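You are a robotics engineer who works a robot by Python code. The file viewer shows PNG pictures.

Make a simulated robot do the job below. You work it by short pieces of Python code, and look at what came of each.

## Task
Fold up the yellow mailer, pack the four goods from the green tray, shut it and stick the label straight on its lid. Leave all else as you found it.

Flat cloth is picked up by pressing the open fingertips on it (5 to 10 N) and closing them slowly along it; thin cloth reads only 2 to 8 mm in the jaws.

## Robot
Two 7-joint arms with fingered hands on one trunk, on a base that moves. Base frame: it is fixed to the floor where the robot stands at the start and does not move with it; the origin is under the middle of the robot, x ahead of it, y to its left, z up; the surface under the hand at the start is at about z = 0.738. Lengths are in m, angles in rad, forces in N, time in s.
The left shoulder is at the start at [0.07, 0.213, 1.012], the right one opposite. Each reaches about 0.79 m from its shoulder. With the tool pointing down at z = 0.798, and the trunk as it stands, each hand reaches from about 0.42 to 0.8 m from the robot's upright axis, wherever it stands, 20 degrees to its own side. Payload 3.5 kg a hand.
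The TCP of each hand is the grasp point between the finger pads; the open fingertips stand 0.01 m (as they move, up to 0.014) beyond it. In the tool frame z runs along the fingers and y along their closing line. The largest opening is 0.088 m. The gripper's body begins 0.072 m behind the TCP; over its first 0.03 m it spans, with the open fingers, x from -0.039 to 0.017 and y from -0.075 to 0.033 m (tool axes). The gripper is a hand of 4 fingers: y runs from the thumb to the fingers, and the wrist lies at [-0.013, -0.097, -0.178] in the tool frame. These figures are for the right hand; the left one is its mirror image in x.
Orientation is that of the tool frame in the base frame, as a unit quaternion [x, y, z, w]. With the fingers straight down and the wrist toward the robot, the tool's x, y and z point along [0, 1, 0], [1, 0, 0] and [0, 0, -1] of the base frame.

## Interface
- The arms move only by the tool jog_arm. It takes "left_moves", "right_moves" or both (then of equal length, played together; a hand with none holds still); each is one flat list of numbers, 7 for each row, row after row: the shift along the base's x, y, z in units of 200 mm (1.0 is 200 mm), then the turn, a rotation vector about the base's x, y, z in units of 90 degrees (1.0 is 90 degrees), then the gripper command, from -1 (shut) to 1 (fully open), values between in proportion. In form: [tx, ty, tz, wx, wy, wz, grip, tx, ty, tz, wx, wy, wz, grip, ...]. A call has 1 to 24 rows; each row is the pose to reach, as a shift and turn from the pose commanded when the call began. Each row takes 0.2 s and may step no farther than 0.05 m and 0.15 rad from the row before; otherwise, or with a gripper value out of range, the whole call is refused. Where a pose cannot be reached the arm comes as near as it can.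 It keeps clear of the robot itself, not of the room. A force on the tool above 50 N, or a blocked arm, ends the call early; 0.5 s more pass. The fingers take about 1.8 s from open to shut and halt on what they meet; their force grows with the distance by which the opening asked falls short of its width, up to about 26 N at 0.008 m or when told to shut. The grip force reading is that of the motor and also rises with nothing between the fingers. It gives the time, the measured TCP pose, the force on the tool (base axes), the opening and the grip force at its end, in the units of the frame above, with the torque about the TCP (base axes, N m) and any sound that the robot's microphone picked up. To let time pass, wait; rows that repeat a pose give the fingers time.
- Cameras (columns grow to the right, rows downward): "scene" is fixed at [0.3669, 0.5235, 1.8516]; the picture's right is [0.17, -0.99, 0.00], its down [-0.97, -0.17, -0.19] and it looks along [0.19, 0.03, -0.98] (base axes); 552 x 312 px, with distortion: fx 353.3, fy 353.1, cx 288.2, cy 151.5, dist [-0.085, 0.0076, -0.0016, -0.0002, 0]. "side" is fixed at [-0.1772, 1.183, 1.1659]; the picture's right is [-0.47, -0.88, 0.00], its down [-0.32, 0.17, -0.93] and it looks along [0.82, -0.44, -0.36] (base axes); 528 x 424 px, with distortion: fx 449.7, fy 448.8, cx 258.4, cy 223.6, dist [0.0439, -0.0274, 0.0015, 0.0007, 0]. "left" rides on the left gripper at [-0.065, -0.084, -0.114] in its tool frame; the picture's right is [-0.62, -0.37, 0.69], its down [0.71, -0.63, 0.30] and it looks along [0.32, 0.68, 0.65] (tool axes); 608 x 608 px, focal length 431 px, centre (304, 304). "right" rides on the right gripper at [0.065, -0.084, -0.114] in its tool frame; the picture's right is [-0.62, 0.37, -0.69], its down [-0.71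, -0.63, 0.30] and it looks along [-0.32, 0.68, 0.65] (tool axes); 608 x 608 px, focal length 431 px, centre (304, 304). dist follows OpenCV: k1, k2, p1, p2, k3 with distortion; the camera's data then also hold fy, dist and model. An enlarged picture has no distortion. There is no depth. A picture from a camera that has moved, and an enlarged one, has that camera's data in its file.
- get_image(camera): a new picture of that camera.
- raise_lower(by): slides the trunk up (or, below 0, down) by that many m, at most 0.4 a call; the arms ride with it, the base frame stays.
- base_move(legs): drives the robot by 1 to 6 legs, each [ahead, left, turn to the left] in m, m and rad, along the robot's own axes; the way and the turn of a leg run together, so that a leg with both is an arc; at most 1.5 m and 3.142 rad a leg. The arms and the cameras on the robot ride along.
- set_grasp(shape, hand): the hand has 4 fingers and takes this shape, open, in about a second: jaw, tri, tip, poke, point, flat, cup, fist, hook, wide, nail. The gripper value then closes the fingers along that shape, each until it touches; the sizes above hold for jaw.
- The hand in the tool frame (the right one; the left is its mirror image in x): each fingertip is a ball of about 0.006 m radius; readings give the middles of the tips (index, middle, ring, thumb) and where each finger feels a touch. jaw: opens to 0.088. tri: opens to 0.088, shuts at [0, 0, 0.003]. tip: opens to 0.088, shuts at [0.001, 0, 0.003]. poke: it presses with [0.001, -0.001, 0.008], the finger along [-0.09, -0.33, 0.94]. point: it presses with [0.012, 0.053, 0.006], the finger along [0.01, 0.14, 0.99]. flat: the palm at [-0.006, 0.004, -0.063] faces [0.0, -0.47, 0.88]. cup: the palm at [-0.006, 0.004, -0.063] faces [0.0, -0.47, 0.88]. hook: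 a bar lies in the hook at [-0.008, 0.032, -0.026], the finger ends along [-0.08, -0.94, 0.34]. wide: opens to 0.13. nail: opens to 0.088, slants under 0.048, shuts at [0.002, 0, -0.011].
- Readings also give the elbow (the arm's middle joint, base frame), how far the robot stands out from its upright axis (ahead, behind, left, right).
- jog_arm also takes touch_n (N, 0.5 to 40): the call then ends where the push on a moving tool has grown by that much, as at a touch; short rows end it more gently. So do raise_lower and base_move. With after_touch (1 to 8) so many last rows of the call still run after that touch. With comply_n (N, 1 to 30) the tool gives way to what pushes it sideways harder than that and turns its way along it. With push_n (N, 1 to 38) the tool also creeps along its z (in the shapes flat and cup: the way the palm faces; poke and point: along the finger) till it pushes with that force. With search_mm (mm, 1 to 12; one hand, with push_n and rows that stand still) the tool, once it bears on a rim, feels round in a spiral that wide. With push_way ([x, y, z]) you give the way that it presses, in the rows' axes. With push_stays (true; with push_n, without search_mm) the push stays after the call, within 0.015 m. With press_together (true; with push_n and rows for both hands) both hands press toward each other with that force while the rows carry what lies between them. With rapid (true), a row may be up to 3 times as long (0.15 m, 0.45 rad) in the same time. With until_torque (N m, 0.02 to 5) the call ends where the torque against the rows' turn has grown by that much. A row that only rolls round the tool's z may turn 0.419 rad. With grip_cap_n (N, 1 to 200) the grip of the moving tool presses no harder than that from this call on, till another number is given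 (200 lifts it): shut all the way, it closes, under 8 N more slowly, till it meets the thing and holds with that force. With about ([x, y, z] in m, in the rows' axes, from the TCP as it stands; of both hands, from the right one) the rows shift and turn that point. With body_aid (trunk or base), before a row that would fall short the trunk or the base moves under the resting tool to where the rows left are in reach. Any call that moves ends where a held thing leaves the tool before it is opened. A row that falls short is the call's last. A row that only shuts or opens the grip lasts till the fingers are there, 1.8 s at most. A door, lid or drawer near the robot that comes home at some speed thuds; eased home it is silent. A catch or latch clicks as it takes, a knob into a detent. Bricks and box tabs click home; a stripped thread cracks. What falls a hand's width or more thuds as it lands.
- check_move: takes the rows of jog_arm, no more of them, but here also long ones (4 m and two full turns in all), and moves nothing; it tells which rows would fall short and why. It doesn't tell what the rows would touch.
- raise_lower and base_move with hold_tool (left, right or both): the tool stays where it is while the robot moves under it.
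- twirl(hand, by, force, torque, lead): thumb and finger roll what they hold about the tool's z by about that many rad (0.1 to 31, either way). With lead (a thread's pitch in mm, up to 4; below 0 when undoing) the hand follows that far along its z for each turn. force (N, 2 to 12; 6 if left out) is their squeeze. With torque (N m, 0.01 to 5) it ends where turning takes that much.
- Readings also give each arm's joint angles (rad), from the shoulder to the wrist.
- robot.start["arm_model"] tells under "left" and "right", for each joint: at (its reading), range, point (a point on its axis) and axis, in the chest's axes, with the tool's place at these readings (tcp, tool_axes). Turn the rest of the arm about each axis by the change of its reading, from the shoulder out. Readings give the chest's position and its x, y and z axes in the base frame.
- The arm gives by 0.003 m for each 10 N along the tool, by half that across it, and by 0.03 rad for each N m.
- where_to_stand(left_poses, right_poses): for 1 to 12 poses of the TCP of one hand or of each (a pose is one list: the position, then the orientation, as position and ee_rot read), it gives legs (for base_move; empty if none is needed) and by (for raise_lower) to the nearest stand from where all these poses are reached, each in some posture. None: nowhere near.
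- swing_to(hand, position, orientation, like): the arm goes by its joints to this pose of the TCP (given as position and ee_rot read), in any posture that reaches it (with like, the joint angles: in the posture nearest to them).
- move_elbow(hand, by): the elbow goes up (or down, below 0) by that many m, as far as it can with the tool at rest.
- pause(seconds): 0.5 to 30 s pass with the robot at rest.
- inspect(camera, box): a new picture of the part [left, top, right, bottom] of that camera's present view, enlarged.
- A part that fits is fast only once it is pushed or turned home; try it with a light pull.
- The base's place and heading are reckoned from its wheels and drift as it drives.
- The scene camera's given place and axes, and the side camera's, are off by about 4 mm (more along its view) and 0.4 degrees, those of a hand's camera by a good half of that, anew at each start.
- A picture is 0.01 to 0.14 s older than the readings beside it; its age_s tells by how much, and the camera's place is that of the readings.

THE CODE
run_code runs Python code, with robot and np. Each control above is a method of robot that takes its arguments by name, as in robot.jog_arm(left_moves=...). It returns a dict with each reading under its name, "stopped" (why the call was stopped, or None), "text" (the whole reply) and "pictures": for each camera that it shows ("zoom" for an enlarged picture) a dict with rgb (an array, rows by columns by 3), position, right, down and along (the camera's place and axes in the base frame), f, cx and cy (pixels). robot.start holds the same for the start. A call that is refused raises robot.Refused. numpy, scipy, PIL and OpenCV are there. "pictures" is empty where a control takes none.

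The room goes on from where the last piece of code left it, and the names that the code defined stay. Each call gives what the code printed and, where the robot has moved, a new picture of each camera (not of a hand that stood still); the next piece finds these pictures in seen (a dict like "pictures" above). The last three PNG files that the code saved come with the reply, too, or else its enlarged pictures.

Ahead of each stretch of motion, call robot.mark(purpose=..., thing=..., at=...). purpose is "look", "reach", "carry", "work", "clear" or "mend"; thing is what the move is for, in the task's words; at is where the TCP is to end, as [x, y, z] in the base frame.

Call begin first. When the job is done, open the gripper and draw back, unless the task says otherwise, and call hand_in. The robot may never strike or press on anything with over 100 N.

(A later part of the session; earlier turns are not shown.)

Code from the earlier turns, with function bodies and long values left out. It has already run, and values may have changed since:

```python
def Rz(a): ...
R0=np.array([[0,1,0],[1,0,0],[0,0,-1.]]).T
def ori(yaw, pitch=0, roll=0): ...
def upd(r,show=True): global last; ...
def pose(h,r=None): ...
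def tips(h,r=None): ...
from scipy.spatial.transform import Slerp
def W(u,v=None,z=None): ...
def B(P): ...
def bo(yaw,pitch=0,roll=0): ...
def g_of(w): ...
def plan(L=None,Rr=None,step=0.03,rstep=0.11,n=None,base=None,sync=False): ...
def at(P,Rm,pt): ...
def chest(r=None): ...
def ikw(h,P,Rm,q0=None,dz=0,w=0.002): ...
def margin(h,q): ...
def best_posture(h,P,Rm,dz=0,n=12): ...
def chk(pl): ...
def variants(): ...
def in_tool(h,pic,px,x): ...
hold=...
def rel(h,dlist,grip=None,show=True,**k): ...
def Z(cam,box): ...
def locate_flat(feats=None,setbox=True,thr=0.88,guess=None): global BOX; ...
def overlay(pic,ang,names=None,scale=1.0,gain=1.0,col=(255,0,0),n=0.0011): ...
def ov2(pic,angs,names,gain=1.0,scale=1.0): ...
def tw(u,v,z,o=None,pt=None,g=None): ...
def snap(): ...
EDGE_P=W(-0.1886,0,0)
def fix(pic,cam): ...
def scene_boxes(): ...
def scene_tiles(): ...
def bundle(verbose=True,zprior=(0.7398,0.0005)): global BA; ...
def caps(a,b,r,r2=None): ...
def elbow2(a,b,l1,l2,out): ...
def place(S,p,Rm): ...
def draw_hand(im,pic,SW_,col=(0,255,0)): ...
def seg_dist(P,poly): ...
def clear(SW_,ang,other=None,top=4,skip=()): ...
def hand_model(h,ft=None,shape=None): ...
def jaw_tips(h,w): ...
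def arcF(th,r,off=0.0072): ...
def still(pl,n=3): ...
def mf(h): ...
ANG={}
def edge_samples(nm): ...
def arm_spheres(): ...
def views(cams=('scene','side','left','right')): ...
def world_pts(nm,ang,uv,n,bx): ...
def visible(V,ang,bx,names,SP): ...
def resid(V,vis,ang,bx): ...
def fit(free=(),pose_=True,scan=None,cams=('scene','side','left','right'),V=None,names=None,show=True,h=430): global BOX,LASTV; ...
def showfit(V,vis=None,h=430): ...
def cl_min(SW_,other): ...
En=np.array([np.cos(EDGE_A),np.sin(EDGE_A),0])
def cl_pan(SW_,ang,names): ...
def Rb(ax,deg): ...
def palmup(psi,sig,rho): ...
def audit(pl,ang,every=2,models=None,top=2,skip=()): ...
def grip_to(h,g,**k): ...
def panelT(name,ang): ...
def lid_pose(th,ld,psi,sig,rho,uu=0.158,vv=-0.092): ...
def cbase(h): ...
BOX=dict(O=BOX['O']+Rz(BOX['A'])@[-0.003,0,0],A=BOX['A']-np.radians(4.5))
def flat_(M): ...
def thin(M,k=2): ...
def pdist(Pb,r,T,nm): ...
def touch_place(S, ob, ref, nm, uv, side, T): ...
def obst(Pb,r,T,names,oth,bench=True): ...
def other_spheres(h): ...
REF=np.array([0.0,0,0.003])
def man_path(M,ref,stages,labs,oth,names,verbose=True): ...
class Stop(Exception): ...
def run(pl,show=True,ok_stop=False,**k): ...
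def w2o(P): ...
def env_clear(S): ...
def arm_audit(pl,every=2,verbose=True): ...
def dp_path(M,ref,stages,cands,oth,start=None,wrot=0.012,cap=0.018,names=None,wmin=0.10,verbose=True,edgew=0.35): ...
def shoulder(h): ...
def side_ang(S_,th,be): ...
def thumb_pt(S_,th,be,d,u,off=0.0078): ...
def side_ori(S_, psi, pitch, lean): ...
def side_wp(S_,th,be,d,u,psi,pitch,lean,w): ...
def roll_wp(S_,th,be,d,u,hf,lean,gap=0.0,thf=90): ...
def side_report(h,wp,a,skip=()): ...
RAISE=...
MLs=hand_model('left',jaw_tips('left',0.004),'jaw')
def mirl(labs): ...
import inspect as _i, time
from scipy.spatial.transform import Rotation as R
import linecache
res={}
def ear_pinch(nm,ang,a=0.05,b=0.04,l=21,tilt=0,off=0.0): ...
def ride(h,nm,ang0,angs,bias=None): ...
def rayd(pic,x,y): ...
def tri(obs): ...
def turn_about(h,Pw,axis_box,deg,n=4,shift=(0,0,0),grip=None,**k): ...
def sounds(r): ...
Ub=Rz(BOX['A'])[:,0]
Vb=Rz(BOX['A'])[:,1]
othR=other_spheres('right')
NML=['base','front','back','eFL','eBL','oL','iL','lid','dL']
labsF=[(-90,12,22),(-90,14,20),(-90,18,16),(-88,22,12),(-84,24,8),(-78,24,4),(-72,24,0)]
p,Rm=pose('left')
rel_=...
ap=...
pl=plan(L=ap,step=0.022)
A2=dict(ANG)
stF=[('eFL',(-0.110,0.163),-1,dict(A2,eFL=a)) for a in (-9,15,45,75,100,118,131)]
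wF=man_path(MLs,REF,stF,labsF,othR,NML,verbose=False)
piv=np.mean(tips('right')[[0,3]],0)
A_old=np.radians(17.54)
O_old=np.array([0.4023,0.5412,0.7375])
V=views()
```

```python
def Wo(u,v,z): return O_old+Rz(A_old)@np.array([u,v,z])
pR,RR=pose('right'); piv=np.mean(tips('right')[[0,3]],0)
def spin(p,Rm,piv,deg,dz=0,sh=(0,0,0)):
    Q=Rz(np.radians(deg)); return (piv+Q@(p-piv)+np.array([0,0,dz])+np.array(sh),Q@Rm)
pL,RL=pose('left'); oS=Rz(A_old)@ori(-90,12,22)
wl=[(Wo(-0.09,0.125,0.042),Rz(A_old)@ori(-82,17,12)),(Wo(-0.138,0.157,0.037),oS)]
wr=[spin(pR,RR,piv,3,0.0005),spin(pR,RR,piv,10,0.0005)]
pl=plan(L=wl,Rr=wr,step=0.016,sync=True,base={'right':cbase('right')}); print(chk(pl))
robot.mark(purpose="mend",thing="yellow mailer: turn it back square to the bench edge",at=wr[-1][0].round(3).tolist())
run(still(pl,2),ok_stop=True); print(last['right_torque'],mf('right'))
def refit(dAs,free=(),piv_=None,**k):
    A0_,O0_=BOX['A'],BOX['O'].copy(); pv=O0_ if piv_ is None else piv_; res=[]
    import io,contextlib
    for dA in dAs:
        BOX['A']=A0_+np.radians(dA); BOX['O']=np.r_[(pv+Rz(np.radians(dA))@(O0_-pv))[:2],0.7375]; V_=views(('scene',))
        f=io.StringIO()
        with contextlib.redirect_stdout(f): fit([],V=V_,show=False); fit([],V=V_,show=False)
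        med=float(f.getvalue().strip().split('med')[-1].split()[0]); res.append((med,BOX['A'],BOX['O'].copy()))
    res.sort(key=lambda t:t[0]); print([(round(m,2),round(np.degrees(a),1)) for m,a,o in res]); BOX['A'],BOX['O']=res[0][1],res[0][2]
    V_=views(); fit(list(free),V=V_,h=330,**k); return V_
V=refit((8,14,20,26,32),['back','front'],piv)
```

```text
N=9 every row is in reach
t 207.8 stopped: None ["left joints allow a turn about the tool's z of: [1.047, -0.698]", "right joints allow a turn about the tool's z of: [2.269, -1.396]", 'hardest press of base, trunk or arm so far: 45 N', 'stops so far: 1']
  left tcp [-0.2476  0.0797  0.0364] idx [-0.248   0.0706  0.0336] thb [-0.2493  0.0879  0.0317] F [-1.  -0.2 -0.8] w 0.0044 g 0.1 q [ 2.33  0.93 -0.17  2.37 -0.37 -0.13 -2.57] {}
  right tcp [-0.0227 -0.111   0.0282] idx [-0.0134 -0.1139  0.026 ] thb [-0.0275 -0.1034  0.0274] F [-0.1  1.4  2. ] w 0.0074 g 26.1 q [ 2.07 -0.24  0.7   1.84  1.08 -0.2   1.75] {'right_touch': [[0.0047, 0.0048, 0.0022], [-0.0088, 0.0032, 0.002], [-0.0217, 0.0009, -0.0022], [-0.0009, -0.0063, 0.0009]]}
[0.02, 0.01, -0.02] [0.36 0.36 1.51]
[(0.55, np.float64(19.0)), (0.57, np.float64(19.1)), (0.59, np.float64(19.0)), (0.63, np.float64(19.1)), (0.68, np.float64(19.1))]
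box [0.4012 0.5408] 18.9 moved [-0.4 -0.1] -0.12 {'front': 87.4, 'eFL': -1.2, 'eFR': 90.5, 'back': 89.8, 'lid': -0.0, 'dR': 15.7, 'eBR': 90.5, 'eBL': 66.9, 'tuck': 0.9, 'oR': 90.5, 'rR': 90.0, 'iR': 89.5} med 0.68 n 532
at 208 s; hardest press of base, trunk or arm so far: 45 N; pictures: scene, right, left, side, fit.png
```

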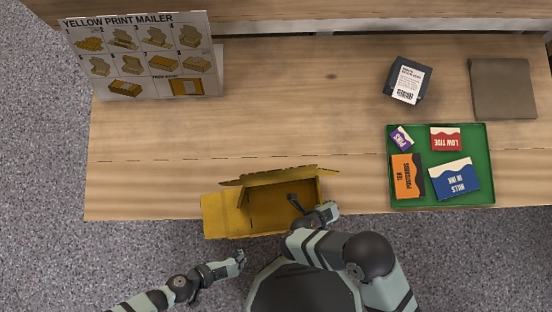

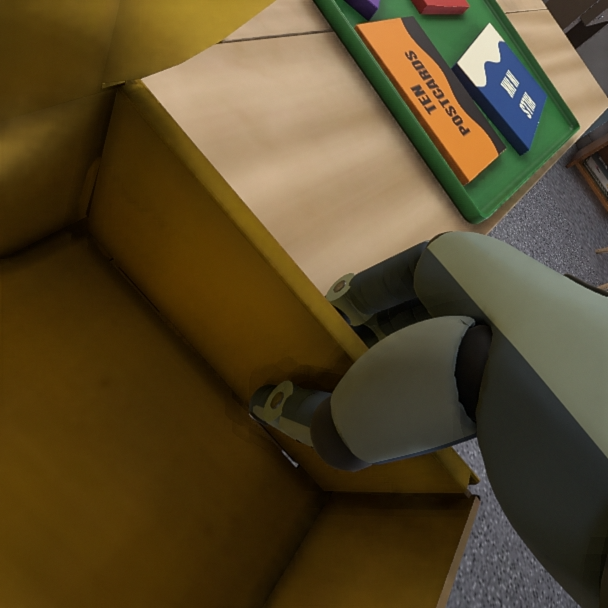

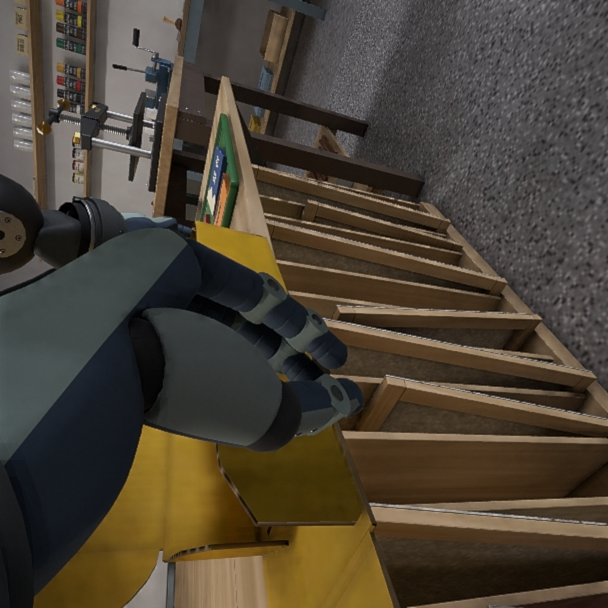

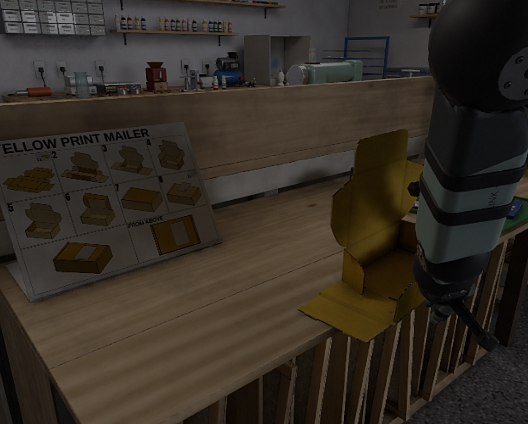

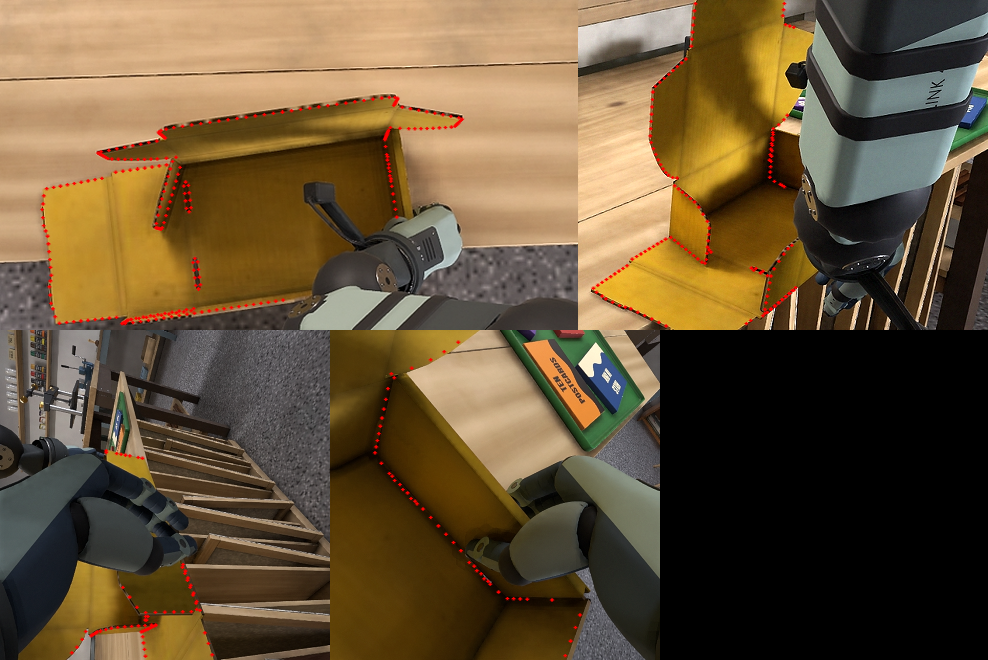

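```python
ANG.update(dR=15.7)
AH=dict(ANG,eFL=67)
def thumb_pose(h,Pt,o,w): return (at(Pt,o,[0,-w/2-0.006,0.002]),o,g_of(w))
print('hold A')
for yaw,pit,ro in ((70,0,0),(80,0,0),(80,-5,0),(80,3,6)):
    w=(W(0.005,-0.03,0.0125),bo(yaw,pit,ro),g_of(0.004)); print(yaw,pit,ro,side_report('right',w,AH,skip=('base','bench')))
print('hold B')
for pit in (4,8,12):
  for ww in (0.088,0.046):
    w=thumb_pose('right',W(-0.009,0.053,0.0023+0.0065),bo(90,pit,0),ww); H=place(hand_model('right',jaw_tips('right',ww),'jaw'),w[0],w[1])
    print(pit,ww,B(w[0]).round(3),[B(w[0]+w[1]@t).round(3).tolist() for t in jaw_tips('right',ww)[:3]],side_report('right',w,AH if ww>0.05 else dict(AH,eFL=97,eBL=97),skip=('base','bench')))
pR,RR=pose('right')
print(np.round(R.from_matrix(Rz(BOX['A']).T@RR@R0.T).as_euler('ZXY',degrees=True),1),B(pR))
holdA=(W(0.005,-0.03,0.020),bo(78,0,0),g_of(0.004))
wA=[(W(-0.021,-0.109,0.034),RR,g_of(0.034)),(W(-0.021,-0.109,0.075),RR,g_of(0.034)),(W(-0.018,-0.10,0.10),bo(-55,-3,-6),g_of(0.03)),(W(-0.01,-0.06,0.105),bo(10,0,0),g_of(0.015)),(W(0.002,-0.035,0.075),bo(62,0,0),g_of(0.004)),holdA]
pl=plan(Rr=wA,step=0.025,rstep=0.145); print(chk(pl)); audit(pl,ANG,2,top=3); arm_audit(pl)
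```

```text
hold A
70 0 0 wrist/iR 22 wrist/rR 22 wrist/oR 24 palm/lid 25 ring/lid 25 ring/back 25 | env 3 bench
80 0 0 wrist/iR 22 wrist/rR 22 wrist/lid 24 wrist/dR 24 wrist/oR 24 palm/lid 27 | env 3 bench
80 -5 0 wrist/lid 22 wrist/dR 25 palm/lid 26 palm/back 27 ring/lid 28 ring/back 28 | env 2 bench
80 3 6 wrist/dR 5 wrist/lid 14 wrist/rR 15 wrist/iR 15 wrist/oR 16 palm/lid 21 | env 3 bench
hold B
4 0.088 [-0.009  0.103  0.014] [[-0.014, 0.153, 0.014], [0.0, 0.153, 0.015], [0.014, 0.153, 0.017]] index/eFL -1 ring/eBL 3 index/oL 6 middle/oL 7 middle/eBL 7 middle/eFL 8 | env 2 bench
4 0.046 [-0.009  0.082  0.013] [[-0.014, 0.111, 0.011], [0.0, 0.111, 0.012], [0.014, 0.111, 0.015]] ring/eBL 0 index/eFL 1 middle/eBL 3 middle/eFL 3 index/oL 3 middle/oL 4 | env 2 bench
8 0.088 [-0.009  0.102  0.018] [[-0.014, 0.152, 0.021], [0.0, 0.152, 0.022], [0.014, 0.152, 0.024]] index/eFL 1 ring/eBL 5 middle/eBL 8 middle/eFL 9 index/oL 13 middle/oL 14 | env 2 bench
8 0.046 [-0.009  0.081  0.015] [[-0.014, 0.111, 0.015], [0.0, 0.111, 0.016], [0.014, 0.11, 0.019]] ring/eBL -0 index/eFL 0 middle/eBL 3 middle/eFL 3 index/oL 7 middle/oL 8 | env 2 bench
12 0.088 [-0.009  0.101  0.021] [[-0.014, 0.151, 0.028], [0.0, 0.151, 0.029], [0.014, 0.15, 0.031]] index/eFL 2 ring/eBL 4 middle/eBL 8 middle/eFL 9 index/eBL 19 index/oL 20 | env 2 bench
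12 0.046 [-0.009  0.081  0.017] [[-0.014, 0.11, 0.019], [0.0, 0.11, 0.02], [0.014, 0.109, 0.023]] ring/eBL -1 index/eFL -0 middle/eBL 2 middle/eFL 3 index/oL 12 middle/oL 12 | env 2 bench
[-81.7   9.9   6.3] [-0.0208 -0.1106  0.0282]
N=22 every row is in reach
0 r: index/oR 10 thumb/iR 12 thumb/rR 12
2 r: index/oR 8 index/rR 8 middle/rR 11
4 r: index/rR 14 index/oR 14 index/iR 17
6 r: index/iR 19 index/rR 19 middle/rR 21
8 r: middle/iR 23 middle/rR 23 middle/oR 25
10 r: ring/iR 27 ring/rR 27 ring/oR 29
12 r: ring/iR 34 ring/rR 34 ring/lid 36
14 r: ring/lid 29 middle/lid 35 ring/iR 37
16 r: ring/lid 26 palm/lid 32 middle/lid 35
18 r: ring/lid 25 palm/lid 28 ring/back 37
20 r: palm/lid 26 ring/lid 27 ring/back 28
21 r: index/base 8 middle/base 9 thumb/base 9
right arm clearance 156 mm ('bench', 21) lowest wrist 0.198
at 208 s; hardest press of base, trunk or arm so far: 45 N; pictures: scene, side
```

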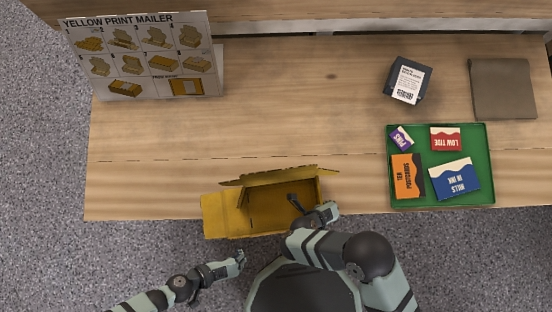

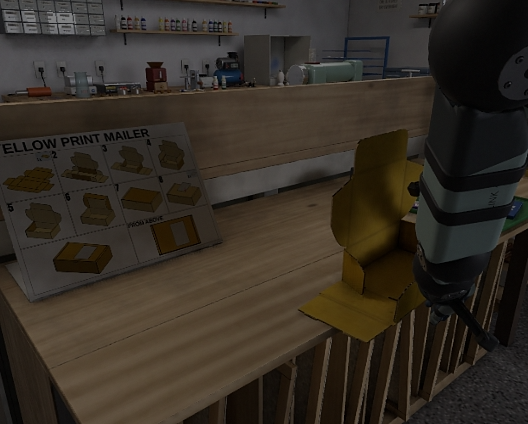

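```python
holdA=(W(0.003,-0.02,0.019),bo(78,0,0),g_of(0.004)); wA[-1]=holdA; wA[-2]=(W(0.0,-0.027,0.075),bo(62,0,0),g_of(0.004))
robot.mark(purpose="clear",thing="yellow mailer's right wall",at=wA[1][0].round(3).tolist())
run(plan(Rr=[(W(-0.021,-0.110,0.031),RR,g_of(0.03))],n=3),show=False,ok_stop=True); print(last['stopped'],sounds(last))
robot.mark(purpose="reach",thing="yellow mailer's floor, to hold it down",at=holdA[0].round(3).tolist())
r=run(plan(Rr=wA[1:],step=0.025,rstep=0.145)); print(sounds(r))
r=rel('right',[(0,0,-0.004),(0,0,-0.008),(0,0,-0.012)],touch_n=6)
r=hold('right',22)
V=views(); fit(['back','front','eFL','eBL','oR'],V=V,h=330)
```

```text
None []
t 214.3 stopped: None ["right joints allow a turn about the tool's z of: [2.269, -2.443]", 'hardest press of base, trunk or arm so far: 45 N', 'stops so far: 1']
  left tcp [-0.1353  0.1608  0.0363] F [ 0.3  0.1 -0.3]
  right tcp [ 0.0039 -0.0196  0.0182] idx [ 0.0004 -0.0107  0.0154] thb [ 0.0022 -0.0273  0.0157] F [-0.3  0.3  1.2] w 0.0035 g 0.1 q [ 1.98  0.16  0.5   1.73 -0.1  -0.15 -1.31] {}
[]
t 215.4 stopped: stopped in row 3 (right hand): the force on the tool changed by as much as was asked; the commanded pose now lies on the row's line, as far along as the tool got ["right joints allow a turn about the tool's z of: [2.269, -2.443]", 'hardest press of base, trunk or arm so far: 45 N', 'stops so far: 1', "stopped in row 3 (right hand): the force on the tool changed by as much as was asked; the commanded pose now lies on the row's line, as far along as the tool got"]
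  left tcp [-0.1354  0.1608  0.0363] F [-0.4 -0.3  0.1]
  right tcp [ 0.0031 -0.0178  0.0135] idx [-0.0003 -0.009   0.0107] thb [ 0.0008 -0.026   0.0103] F [ 0.3 -0.6  0.2] w 0.0034 g 0.0 q [ 1.97  0.16  0.5   1.72 -0.11 -0.14 -1.32] {}
t 216.7 stopped: None ["right joints allow a turn about the tool's z of: [2.269, -2.443]", 'hardest press of base, trunk or arm so far: 45 N', 'stops so far: 1']
  left tcp [-0.1354  0.1616  0.0375] F [-0.6 -0.1 -0.4]
  right tcp [ 0.0044 -0.0183  0.0137] idx [ 0.001  -0.0094  0.0109] thb [ 0.0014 -0.0266  0.0108] F [-2.1 -3.7 22.1] w 0.0044 g 0.1 q [ 1.96  0.15  0.5   1.71 -0.11 -0.15 -1.31] {'right_touch': [[0.0083, 0.0087, 0.0099], [-0.006, 0.0064, 0.0103], None, [0.0025, -0.0122, 0.0097]]}
box [0.4016 0.5412] 19.16 moved [0.6 0.3] 0.26 {'front': 86.6, 'eFL': -0.3, 'eFR': 90.5, 'back': 89.9, 'lid': -0.0, 'dR': 15.7, 'eBR': 90.5, 'eBL': 67.5, 'tuck': 0.9, 'oR': 88.3, 'rR': 90.0, 'iR': 89.5} med 0.69 n 602
at 217 s; hardest press of base, trunk or arm so far: 45 N; pictures: scene, right, side, fit.png
```

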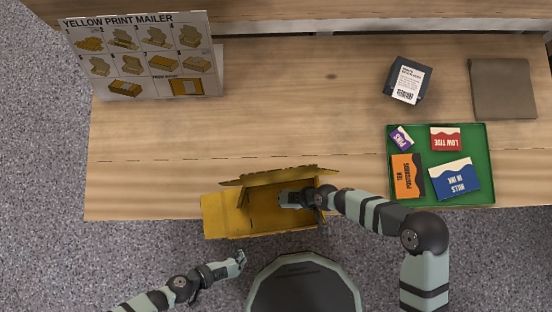

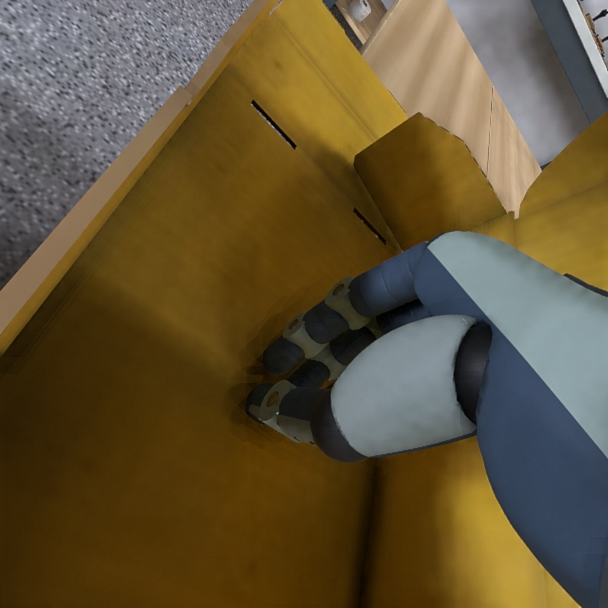

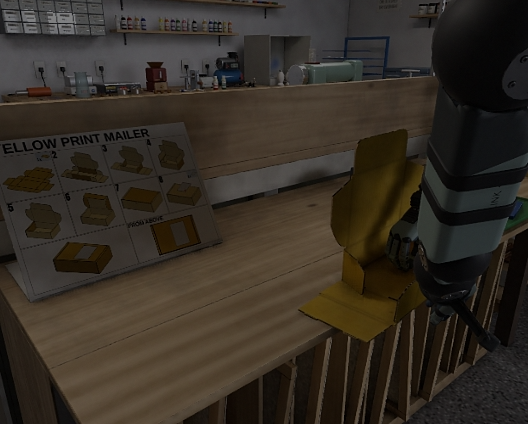

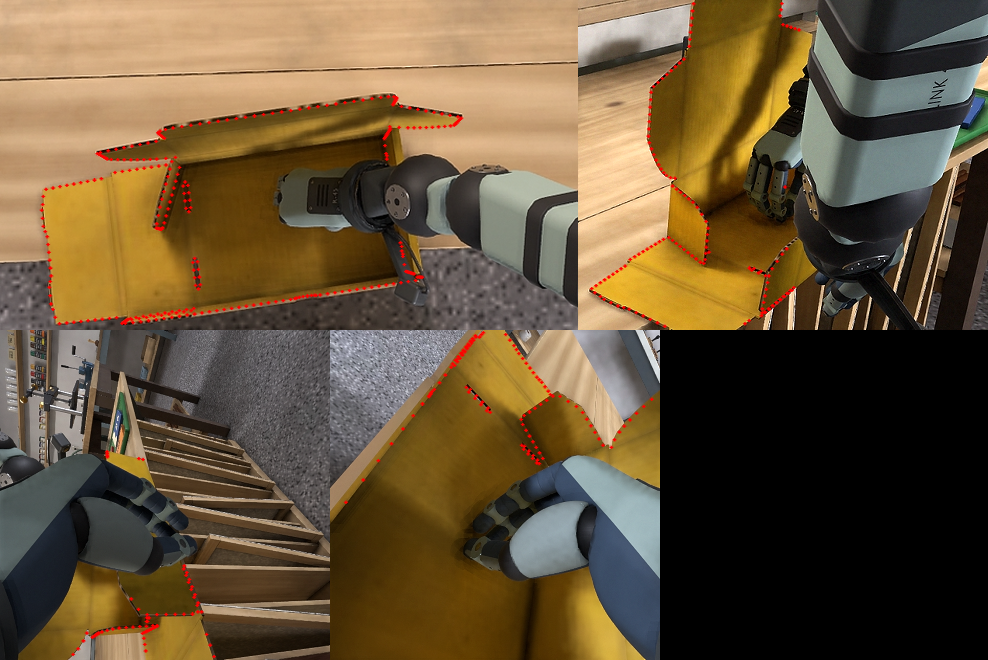

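```python
ANG.update(oR=90); A2=dict(ANG); othR=other_spheres('right')
stF=[('eFL',(-0.110,0.163),-1,dict(A2,eFL=a)) for a in (0,20,45,75,100,118,131)]
wF=man_path(MLs,REF,stF,labsF,othR,NML)
robot.mark(purpose="work",thing="yellow mailer: fold the left front ear in",at=wF[-1][0].round(3).tolist())
run(plan(L=wF[:5],step=0.018))
ANG.update(eFL=98); V=views(); fit(['front','eBL','eFL'],scan={'eFL':np.arange(60,125,4.)},V=V,h=330)
```

```text
0 [-0.105  0.164  0.038] clear 23 front ring [-0.121  0.156]
20 [-0.089  0.171  0.039] clear 28 front ring [-0.134  0.151]
45 [-0.065  0.173  0.04 ] clear 27 oL ring [-0.134  0.164]
75 [-0.034  0.152  0.042] clear 16 eBL middle [-0.135  0.164]
100 [-0.021  0.13   0.043] clear 8 eBL index [-0.133  0.16 ]
118 [-0.019  0.11   0.043] clear 23 eBL index [-0.134  0.169]
131 [-0.024  0.093  0.042] clear 28 base index [-0.128  0.175]
t 219.5 stopped: None ["left joints allow a turn about the tool's z of: [1.92, -1.571]", 'hardest press of base, trunk or arm so far: 45 N', 'stops so far: 1']
  left tcp [-0.0203  0.1287  0.0414] idx [-0.0246  0.1201  0.0414] thb [-0.02    0.1356  0.0348] F [0.4 0.4 0. ] w 0.004 g 0.1 q [ 1.97  0.81  0.29  1.86 -0.46 -0.45 -1.96] {'left_touch': [None, [0.0088, 0.0273, -0.0045], None, None]}
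  right tcp [ 0.0038 -0.0166  0.0137] F [-1.9 -1.3 20.6]
box [0.4022 0.5424] 19.03 moved [0.9 0.9] -0.13 {'front': 86.6, 'eFL': 92.2, 'eFR': 90.5, 'back': 89.9, 'lid': -0.0, 'dR': 15.7, 'eBR': 90.5, 'eBL': 66.6, 'tuck': 0.9, 'oR': 90.0, 'rR': 90.0, 'iR': 89.5} med 0.57 n 582
at 220 s; hardest press of base, trunk or arm so far: 45 N; pictures: scene, left, side, fit.png
```

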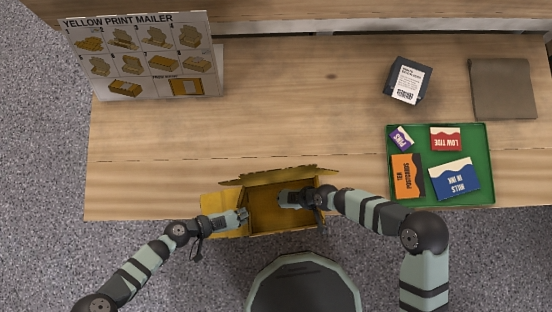

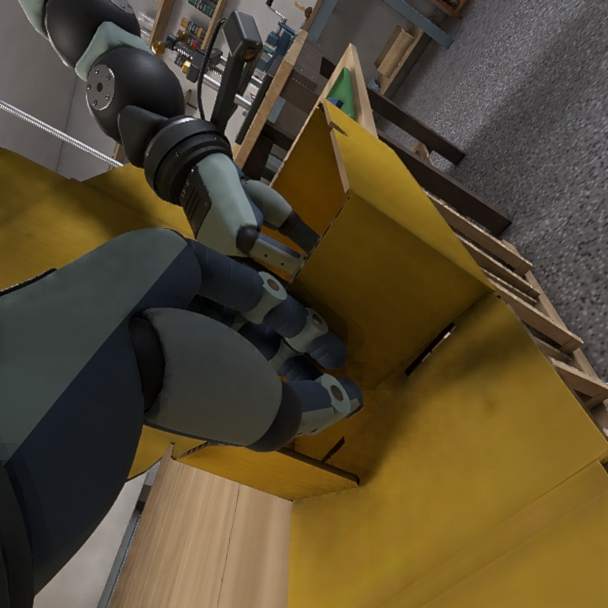

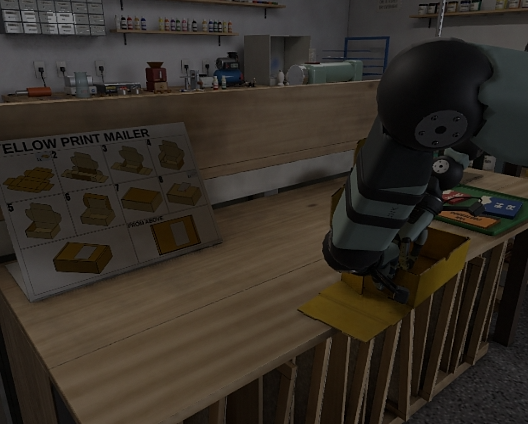

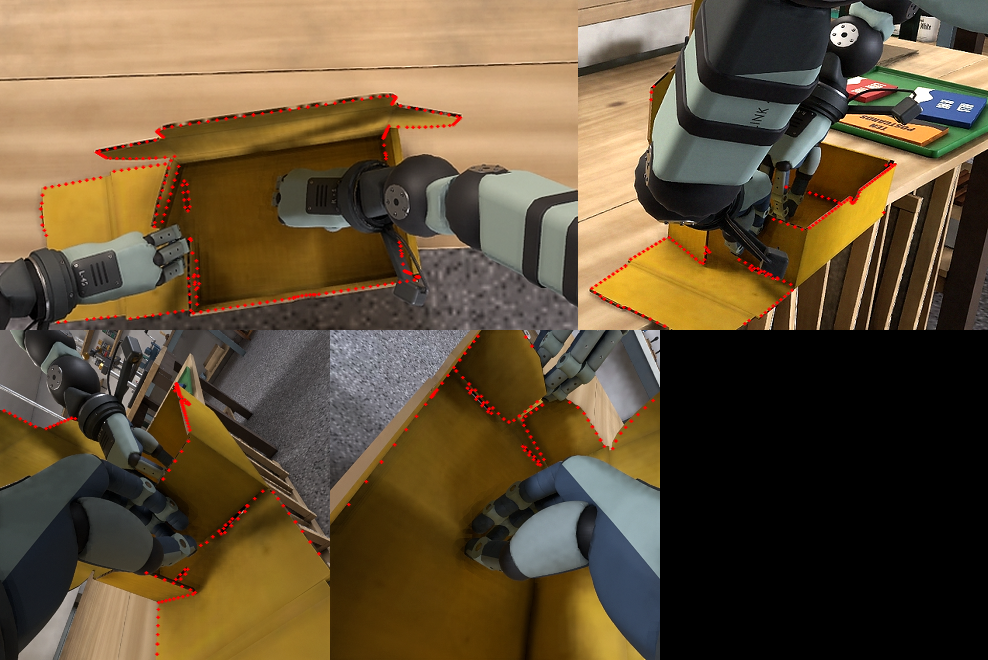

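```python
stF=[('eFL',(-0.106,0.160),-1,dict(A2,eFL=a)) for a in (114,127,138)]
wF2=man_path(MLs,REF,stF,[(-80,22,6),(-74,22,2),(-68,22,0)],othR,NML)
r=run(plan(L=wF2,step=0.012),touch_n=5,ok_stop=True)
ANG.update(eFL=130); V=views(); fit(['front','eBL','eFL'],scan={'eFL':np.arange(100,142,3.)},V=V,h=330)
```

```text
114 [-0.021  0.117  0.039] clear 18 eBL index [-0.129  0.164]
127 [-0.023  0.101  0.039] clear 25 base index [-0.129  0.171]
138 [-0.03   0.088  0.038] clear 24 base index [-0.129  0.175]
t 222.5 stopped: None ["left joints allow a turn about the tool's z of: [2.269, -1.047]", 'hardest press of base, trunk or arm so far: 45 N', 'stops so far: 1']
  left tcp [-0.0299  0.0884  0.0397] idx [-0.0315  0.0774  0.0405] thb [-0.0324  0.095   0.0333] F [-0.1  0.1 -0.5] w 0.004 g 0.0 q [ 1.96  0.78  0.35  2.03 -0.4  -0.09 -1.74] {'left_touch': [[-0.0132, 0.0184, -0.0095], None, None, None]}
  right tcp [ 0.0025 -0.0178  0.0139] F [-0.7  1.1 21.4]
box [0.402  0.5422] 19.02 moved [-0.2 -0.1] -0.01 {'front': 86.6, 'eFL': 135.2, 'eFR': 90.5, 'back': 89.9, 'lid': -0.0, 'dR': 15.7, 'eBR': 90.5, 'eBL': 66.3, 'tuck': 0.9, 'oR': 90.0, 'rR': 90.0, 'iR': 89.5} med 0.55 n 633
at 222 s; hardest press of base, trunk or arm so far: 45 N; pictures: scene, left, side, fit.png
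```

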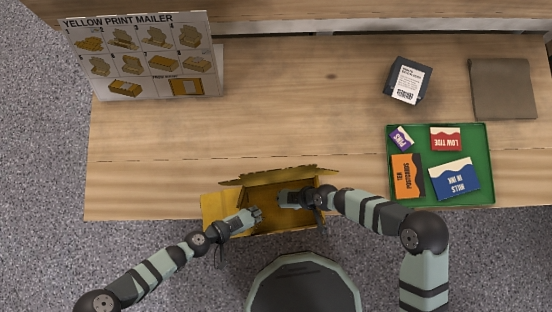

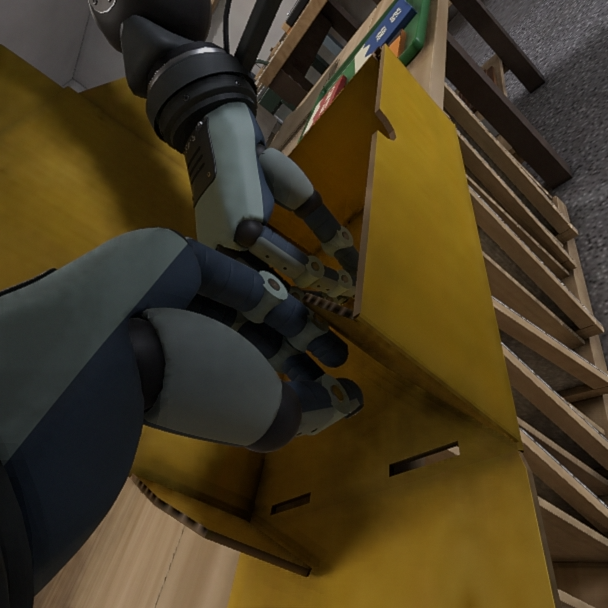

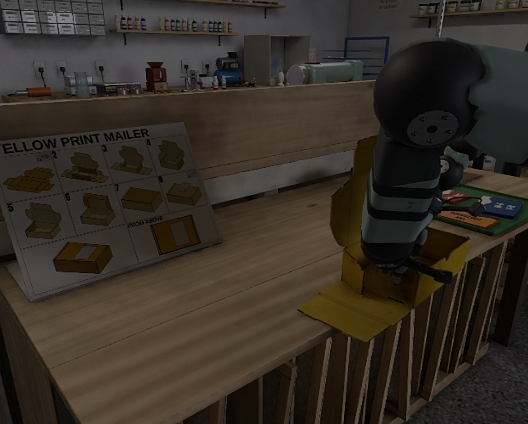

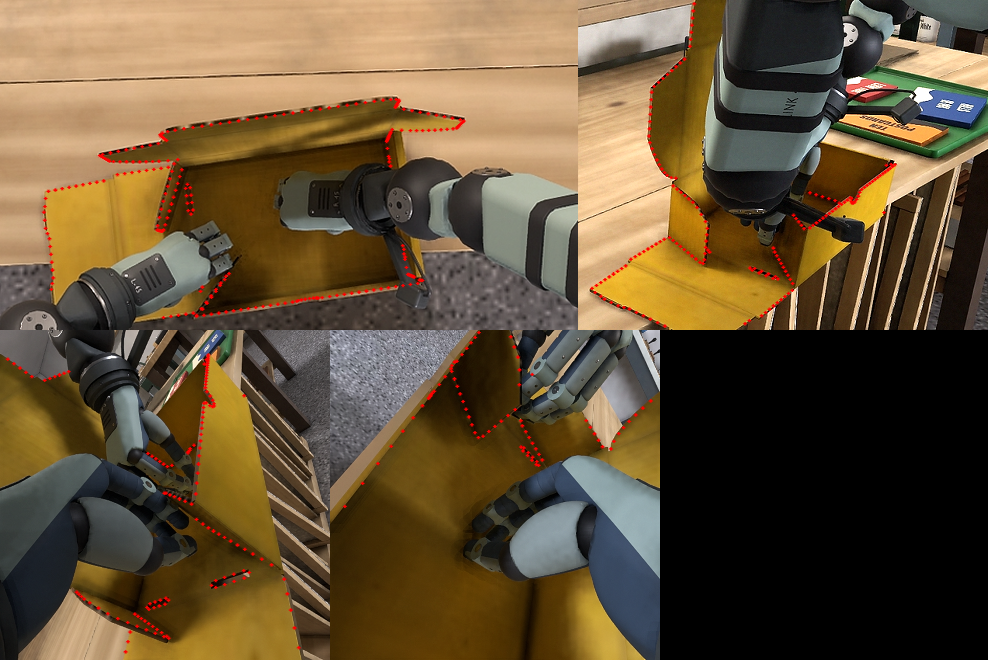

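```python
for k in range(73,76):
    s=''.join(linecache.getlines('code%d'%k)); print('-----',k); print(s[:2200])
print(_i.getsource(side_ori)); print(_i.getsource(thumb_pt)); print(RAISE)
for v in (0.12,0.18,0.24): print(v,(W(0,v,0)-EDGE_P)@En)
```

```text
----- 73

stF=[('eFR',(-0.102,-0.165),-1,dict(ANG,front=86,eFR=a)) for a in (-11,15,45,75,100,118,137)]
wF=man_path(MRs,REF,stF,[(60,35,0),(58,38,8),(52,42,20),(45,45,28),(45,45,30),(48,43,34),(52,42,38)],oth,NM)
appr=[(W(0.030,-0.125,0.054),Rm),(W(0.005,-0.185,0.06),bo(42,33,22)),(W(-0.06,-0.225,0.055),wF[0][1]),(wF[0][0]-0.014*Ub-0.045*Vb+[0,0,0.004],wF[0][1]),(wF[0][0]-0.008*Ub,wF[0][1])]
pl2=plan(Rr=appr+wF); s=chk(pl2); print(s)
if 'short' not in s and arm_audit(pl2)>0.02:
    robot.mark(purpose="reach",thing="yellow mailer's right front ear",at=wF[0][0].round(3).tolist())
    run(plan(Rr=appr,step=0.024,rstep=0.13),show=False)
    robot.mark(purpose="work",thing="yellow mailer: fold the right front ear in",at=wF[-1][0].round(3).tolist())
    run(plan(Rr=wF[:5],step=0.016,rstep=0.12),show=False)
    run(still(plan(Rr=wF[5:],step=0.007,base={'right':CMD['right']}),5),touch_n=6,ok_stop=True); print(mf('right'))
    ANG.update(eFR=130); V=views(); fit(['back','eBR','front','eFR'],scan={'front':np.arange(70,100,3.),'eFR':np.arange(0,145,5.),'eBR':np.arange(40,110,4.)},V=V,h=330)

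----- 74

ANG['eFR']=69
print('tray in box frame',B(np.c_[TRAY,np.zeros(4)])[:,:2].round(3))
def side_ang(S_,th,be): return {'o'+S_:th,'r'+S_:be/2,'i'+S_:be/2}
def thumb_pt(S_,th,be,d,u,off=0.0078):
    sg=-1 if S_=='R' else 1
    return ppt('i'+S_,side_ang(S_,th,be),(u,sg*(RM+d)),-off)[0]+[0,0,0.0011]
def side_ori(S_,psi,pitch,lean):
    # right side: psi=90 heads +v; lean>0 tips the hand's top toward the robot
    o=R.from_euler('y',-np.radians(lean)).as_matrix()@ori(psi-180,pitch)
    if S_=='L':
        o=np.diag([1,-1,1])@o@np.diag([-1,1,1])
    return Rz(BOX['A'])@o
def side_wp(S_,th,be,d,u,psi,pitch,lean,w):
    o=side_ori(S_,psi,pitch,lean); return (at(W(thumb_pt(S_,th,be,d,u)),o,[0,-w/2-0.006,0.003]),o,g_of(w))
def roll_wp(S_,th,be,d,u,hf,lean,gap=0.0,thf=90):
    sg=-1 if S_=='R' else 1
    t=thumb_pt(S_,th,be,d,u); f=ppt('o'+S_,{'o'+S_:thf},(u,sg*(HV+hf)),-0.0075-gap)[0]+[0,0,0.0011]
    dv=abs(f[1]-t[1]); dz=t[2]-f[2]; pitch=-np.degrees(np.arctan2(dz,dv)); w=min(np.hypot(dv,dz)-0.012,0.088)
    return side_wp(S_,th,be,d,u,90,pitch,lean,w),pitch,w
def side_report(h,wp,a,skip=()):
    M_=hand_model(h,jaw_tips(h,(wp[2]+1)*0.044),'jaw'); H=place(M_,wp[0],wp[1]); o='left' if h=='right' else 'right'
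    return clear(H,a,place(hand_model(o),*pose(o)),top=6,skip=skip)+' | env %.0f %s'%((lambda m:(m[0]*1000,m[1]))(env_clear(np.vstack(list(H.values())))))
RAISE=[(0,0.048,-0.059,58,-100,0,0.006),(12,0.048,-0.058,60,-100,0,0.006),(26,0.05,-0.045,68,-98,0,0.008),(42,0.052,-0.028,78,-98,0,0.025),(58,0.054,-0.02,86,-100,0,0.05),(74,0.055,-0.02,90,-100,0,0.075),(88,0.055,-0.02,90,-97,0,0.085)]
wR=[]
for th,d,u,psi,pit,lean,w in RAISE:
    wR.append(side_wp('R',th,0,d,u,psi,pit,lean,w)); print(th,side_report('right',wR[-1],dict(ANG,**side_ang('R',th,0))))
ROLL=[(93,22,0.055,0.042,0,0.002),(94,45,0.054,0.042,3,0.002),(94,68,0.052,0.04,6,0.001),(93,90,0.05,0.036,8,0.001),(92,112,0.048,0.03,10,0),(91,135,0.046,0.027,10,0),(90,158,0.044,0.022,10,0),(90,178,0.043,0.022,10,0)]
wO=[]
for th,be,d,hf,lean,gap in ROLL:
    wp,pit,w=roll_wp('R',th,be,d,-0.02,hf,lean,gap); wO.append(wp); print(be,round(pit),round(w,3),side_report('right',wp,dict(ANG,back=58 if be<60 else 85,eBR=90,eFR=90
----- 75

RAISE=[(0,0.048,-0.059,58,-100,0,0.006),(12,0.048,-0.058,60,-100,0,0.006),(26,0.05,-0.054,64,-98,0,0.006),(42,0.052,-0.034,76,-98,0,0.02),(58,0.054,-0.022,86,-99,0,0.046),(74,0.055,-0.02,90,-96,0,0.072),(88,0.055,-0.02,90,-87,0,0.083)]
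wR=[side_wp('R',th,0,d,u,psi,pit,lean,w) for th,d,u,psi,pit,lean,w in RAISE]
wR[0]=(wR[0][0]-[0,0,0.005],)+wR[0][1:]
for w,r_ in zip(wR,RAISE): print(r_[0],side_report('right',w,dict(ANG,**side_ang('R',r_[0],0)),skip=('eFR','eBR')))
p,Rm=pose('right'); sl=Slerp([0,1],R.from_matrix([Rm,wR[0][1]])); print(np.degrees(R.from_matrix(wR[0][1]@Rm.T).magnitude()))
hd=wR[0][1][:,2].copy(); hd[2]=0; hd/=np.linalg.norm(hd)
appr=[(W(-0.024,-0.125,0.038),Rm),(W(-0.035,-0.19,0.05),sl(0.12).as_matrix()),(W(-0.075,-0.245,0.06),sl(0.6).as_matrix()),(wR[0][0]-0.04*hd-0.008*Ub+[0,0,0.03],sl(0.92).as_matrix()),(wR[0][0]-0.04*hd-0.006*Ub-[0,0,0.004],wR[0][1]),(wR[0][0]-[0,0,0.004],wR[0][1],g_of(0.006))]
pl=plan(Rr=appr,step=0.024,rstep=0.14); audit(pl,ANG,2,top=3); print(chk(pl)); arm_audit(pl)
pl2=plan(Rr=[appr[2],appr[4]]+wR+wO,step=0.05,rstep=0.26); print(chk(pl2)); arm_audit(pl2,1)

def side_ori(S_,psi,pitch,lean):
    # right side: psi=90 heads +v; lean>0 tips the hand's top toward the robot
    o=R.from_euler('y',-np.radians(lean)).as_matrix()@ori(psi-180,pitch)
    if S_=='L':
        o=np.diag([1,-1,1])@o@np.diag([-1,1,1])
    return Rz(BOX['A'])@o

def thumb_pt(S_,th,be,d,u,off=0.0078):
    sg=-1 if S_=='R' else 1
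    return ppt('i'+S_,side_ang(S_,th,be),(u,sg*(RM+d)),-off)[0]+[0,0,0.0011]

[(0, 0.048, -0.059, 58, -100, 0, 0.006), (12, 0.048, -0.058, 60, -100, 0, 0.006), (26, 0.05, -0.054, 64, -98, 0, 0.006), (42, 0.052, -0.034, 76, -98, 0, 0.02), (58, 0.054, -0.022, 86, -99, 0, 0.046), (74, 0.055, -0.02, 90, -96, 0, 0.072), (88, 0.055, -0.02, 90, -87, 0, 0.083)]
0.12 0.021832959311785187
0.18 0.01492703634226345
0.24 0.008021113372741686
at 222 s; hardest press of base, trunk or arm so far: 45 N; pictures: none, as the robot has not moved
```

```python
Ub=Rz(BOX['A'])[:,0]; Vb=Rz(BOX['A'])[:,1]; AL=dict(ANG,eFL=68,eBL=67)
RAISEL=[(0,0.048,-0.055,62,-100,0,0.006),(12,0.048,-0.054,64,-100,0,0.006),(24,0.048,-0.05,67,-99,0,0.006),(36,0.048,-0.04,74,-98,0,0.012),(48,0.048,-0.028,81,-98,0,0.028),(60,0.048,-0.022,87,-99,0,0.046),(74,0.048,-0.02,90,-96,0,0.068),(87,0.048,-0.02,90,-87,0,0.078)]
wL=[side_wp('L',th,0,d,u,psi,pit,lean,w) for th,d,u,psi,pit,lean,w in RAISEL]
for w,r_ in zip(wL,RAISEL): print(r_[0],B(w[0]).round(3),side_report('left',w,dict(AL,**side_ang('L',r_[0],0)),skip=('eFL','eBL')))
p,Rm=pose('left'); sl=Slerp([0,1],R.from_matrix([Rm,wL[0][1]])); print(np.degrees(R.from_matrix(wL[0][1]@Rm.T).magnitude()))
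hd=wL[0][1][:,2].copy(); hd[2]=0; hd/=np.linalg.norm(hd)
apL=[(W(-0.026,0.125,0.042),Rm),(W(-0.04,0.185,0.052),sl(0.12).as_matrix()),(W(-0.075,0.245,0.06),sl(0.6).as_matrix()),(wL[0][0]-0.04*hd-0.008*Ub+[0,0,0.025],sl(0.92).as_matrix()),(wL[0][0]-0.04*hd-0.006*Ub-[0,0,0.009],wL[0][1]),(wL[0][0]-[0,0,0.009],wL[0][1],g_of(0.006))]
pl=plan(L=apL,step=0.024,rstep=0.14); audit(pl,AL,2,top=3); print(chk(pl)); arm_audit(pl)
ROLLL=[(88,8,0.045,0.036,0,0.001),(90,24,0.046,0.038,0,0.0005),(90,46,0.047,0.04,3,0),(90,68,0.047,0.04,6,0),(90,90,0.046,0.036,8,0),(90,120,.045,.031,10,0),(90,138,.045,.027,10,0),(90,156,.044,.023,10,0),(90,170,.043,.022,10,0)]
wOL=[roll_wp('L',th,be,d,-0.02,hf,lean,gap)[0] for th,be,d,hf,lean,gap in ROLLL]
for w,r_ in zip(wOL,ROLLL): print(r_[1],B(w[0]).round(3),side_report('left',w,dict(AL,**side_ang('L',r_[0],r_[1])),skip=('eFL','eBL','oL','iL','rL')))
pl2=plan(L=[apL[2],apL[4]]+wL+wOL,step=0.05,rstep=0.26); print(chk(pl2)); arm_audit(pl2,1)
```

```text
0 [-0.056  0.239 -0.016] thumb/iL -5 index/iL 18 middle/iL 18 ring/iL 19 index/bench 34 ring/rL 38 | env 34 bench
12 [-0.055  0.238  0.01 ] thumb/iL -1 middle/iL 17 ring/iL 17 index/iL 18 index/bench 33 ring/rL 34 | env 33 bench
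24 [-0.051  0.232  0.035] thumb/iL 1 ring/iL 14 middle/iL 14 index/iL 16 ring/rL 31 index/bench 32 | env 32 bench
36 [-0.04   0.22   0.055] thumb/iL 1 ring/iL 16 middle/iL 17 index/iL 19 index/bench 28 ring/rL 29 | env 28 bench
48 [-0.028  0.203  0.068] thumb/iL 1 index/bench 20 middle/iL 22 ring/iL 23 index/iL 23 middle/rL 25 | env 20 bench
60 [-0.022  0.181  0.076] thumb/iL 1 index/bench 18 middle/rL 21 middle/oL 21 index/rL 21 index/oL 21 | env 18 bench
74 [-0.02   0.154  0.078] thumb/iL 1 index/oL 14 middle/oL 15 ring/oL 17 index/bench 17 middle/bench 20 | env 17 bench
87 [-0.02   0.133  0.08 ] thumb/iL 1 index/oL 10 middle/oL 10 ring/oL 13 index/bench 21 middle/bench 22 | env 21 bench
176.907874090085
0 l: thumb/eFL -7 ring/eFL 18 middle/eFL 19
2 l: index/eFL -1 middle/eFL -0 ring/eFL 7
4 l: middle/eFL 32 index/eFL 34 ring/eFL 34
6 l: index/iL 41 index/rL 41 thumb/iL 42
8 l: index/iL 41 index/rL 43 thumb/iL 45
10 l: index/iL 41 index/rL 46 index/oL 48
12 l: index/iL 41 index/rL 50 thumb/iL 52
14 l: index/iL 41 middle/iL 52 thumb/iL 55
16 l: index/iL 26 middle/iL 37 thumb/iL 44
18 l: index/iL 14 middle/iL 24 thumb/iL 32
20 l: index/iL 10 middle/iL 16 thumb/iL 23
22 l: thumb/iL 15 index/iL 15 middle/iL 17
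24 l: thumb/iL 10 index/iL 27 middle/iL 27
25 l: thumb/iL 4 index/iL 27 middle/iL 27
N=26 left hand would fall short: row 10, 11, 12, 13, 14, 15, 16, 17, 18, 19, 20, 21, 22, 23, 24 (row 10: joint 5, 7 at its end (1 is at the shoulder); short by 0.003 m and 0.052 rad; another posture of the arm reaches the last pose; with body_aid the robot looks for a place from which the rows are in reach)
left arm clearance 32 mm ('bench', 25) lowest wrist 0.061
8 [-0.02   0.123  0.08 ] index/bench 22 middle/bench 23 middle/base 28 index/base 28 ring/front 29 ring/base 30 | env 22 bench
24 [-0.02   0.114  0.081] index/bench 28 middle/bench 28 ring/front 29 index/base 31 middle/base 31 ring/base 33 | env 28 bench
46 [-0.018  0.104  0.079] cam/dL 26 ring/front 33 middle/bench 33 middle/base 33 index/base 34 index/bench 34 | env 33 bench
68 [-0.017  0.097  0.073] cam/dL 28 cam/tuck 29 cam/lid 29 middle/base 33 ring/base 34 index/base 34 | env 34 bench
90 [-0.017  0.093  0.063] cam/tuck 24 cam/lid 27 cam/dL 29 middle/base 29 ring/base 29 middle/bench 30 | env 30 bench
120 [-0.018  0.094  0.048] middle/base 24 ring/base 24 middle/bench 25 index/base 26 index/bench 27 ring/bench 29 | env 25 bench
138 [-0.019  0.097  0.039] middle/base 20 ring/base 20 middle/bench 21 index/base 22 index/bench 23 ring/bench 27 | env 21 bench
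156 [-0.02   0.102  0.032] middle/base 16 ring/base 16 middle/bench 17 index/base 18 index/bench 19 ring/bench 24 | env 17 bench
170 [-0.02   0.107  0.029] middle/base 15 ring/base 15 middle/bench 16 index/base 17 index/bench 18 thumb/base 21 | env 16 bench
N=22 left hand would fall short: row 5, 6, 7, 8, 9, 10, 11, 12, 13, 14, 15 (row 5: joint 5, 7 at its end (1 is at the shoulder); short by 0.006 m and 0.07 rad; another posture of the arm reaches the last pose; with body_aid the robot looks for a place from which the rows are in reach)
left arm clearance 38 mm ('bench', 12) lowest wrist 0.050
at 222 s; hardest press of base, trunk or arm so far: 45 N; pictures: scene, side
```

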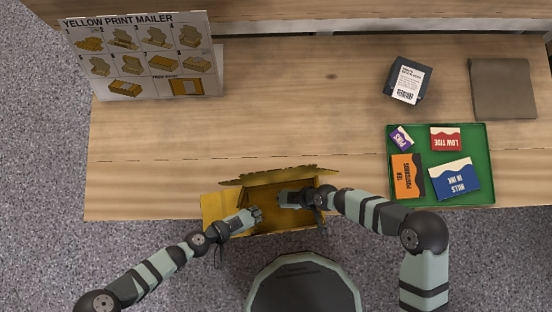

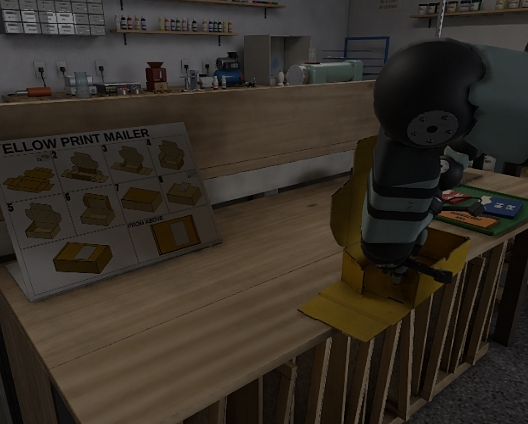

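```python
def longway(Ra,Rb,t,sign):
    za,zb=Ra[:,2],Rb[:,2]; ax=np.cross(za,zb); an=np.arctan2(np.linalg.norm(ax),za@zb); ax/=np.linalg.norm(ax)+1e-12
    Rt=R.from_rotvec(ax*an).as_matrix()@Ra; M=Rt.T@Rb; ro=np.arctan2(M[1,0],M[0,0])
    if sign*ro<0: ro+=sign*2*np.pi
    return R.from_rotvec(ax*an*t).as_matrix()@Ra@Rz(ro*t)
for sg in (1,-1):
    lw=lambda t: longway(Rm,wL[0][1],t,sg)
    apL=[(W(-0.026,0.125,0.042),Rm),(W(-0.04,0.185,0.052),lw(0.15)),(W(-0.06,0.22,0.058),lw(0.38)),(W(-0.075,0.25,0.056),lw(0.62)),(wL[0][0]-0.04*hd-0.008*Ub+[0,0,0.025],lw(0.92)),(wL[0][0]-0.04*hd-0.006*Ub-[0,0,0.009],wL[0][1]),(wL[0][0]-[0,0,0.009],wL[0][1],g_of(0.006))]
    pl=plan(L=apL,step=0.024,rstep=0.14); print(sg,chk(pl)); arm_audit(pl)
    pl2=plan(L=apL[1:6]+wL+wOL,step=0.05,rstep=0.26); print(chk(pl2)); arm_audit(pl2,1)
    res[sg]=apL
print(best_posture('left',wL[0][0],wL[0][1]), last['left_joint angles'])
print([(j['range']) for j in robot.start['arm_model']['left']['joints']] if 'joints' in robot.start['arm_model']['left'] else robot.start['arm_model']['left'].keys())
```

```text
1 N=28 left hand would fall short: row 14, 15, 16, 17, 18, 19, 20, 21, 22, 23, 24 (row 14: joint 5, 7 at its end (1 is at the shoulder); short by 0.006 m and 0.14 rad; another posture of the arm reaches the last pose; with body_aid the robot looks for a place from which the rows are in reach)
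left arm clearance 32 mm ('bench', 27) lowest wrist 0.085
N=23 left hand would fall short: row 8, 9, 10, 11, 12, 13, 14, 15, 16 (row 8: joint 5, 7 at its end (1 is at the shoulder); short by 0.01 m and 0.227 rad; another posture of the arm reaches the last pose; with body_aid the robot looks for a place from which the rows are in reach)
left arm clearance 38 mm ('bench', 13) lowest wrist 0.085
-1 N=29 left hand would fall short: row 22, 23, 24 (row 22: joint 5, 7 at its end (1 is at the shoulder); short by 0.01 m and 1.92 rad; another posture of the arm reaches the last pose; with body_aid the robot looks for a place from which the rows are in reach)
left arm clearance 129 mm ('bench', 28) lowest wrist 0.040
N=24 left hand would fall short: row 14, 15, 16 (row 14: joint 5, 7 at its end (1 is at the shoulder); short by 0.007 m and 1.885 rad; another posture of the arm reaches the last pose; with body_aid the robot looks for a place from which the rows are in reach)
left arm clearance 115 mm ('bench', 16) lowest wrist 0.042
(array([ 0.77, -0.39, -1.43,  1.67,  0.09,  2.  , -2.33]), np.float64(0.0643), (np.float64(0.01), 6), array([-0.2 ,  0.11,  0.13])) [1.958, 0.782, 0.353, 2.028, -0.405, -0.087, -1.745]
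dict_keys(['at', 'range', 'point', 'axis', 'slides', 'tcp', 'tool_axes'])
at 222 s; hardest press of base, trunk or arm so far: 45 N; pictures: scene, side
```

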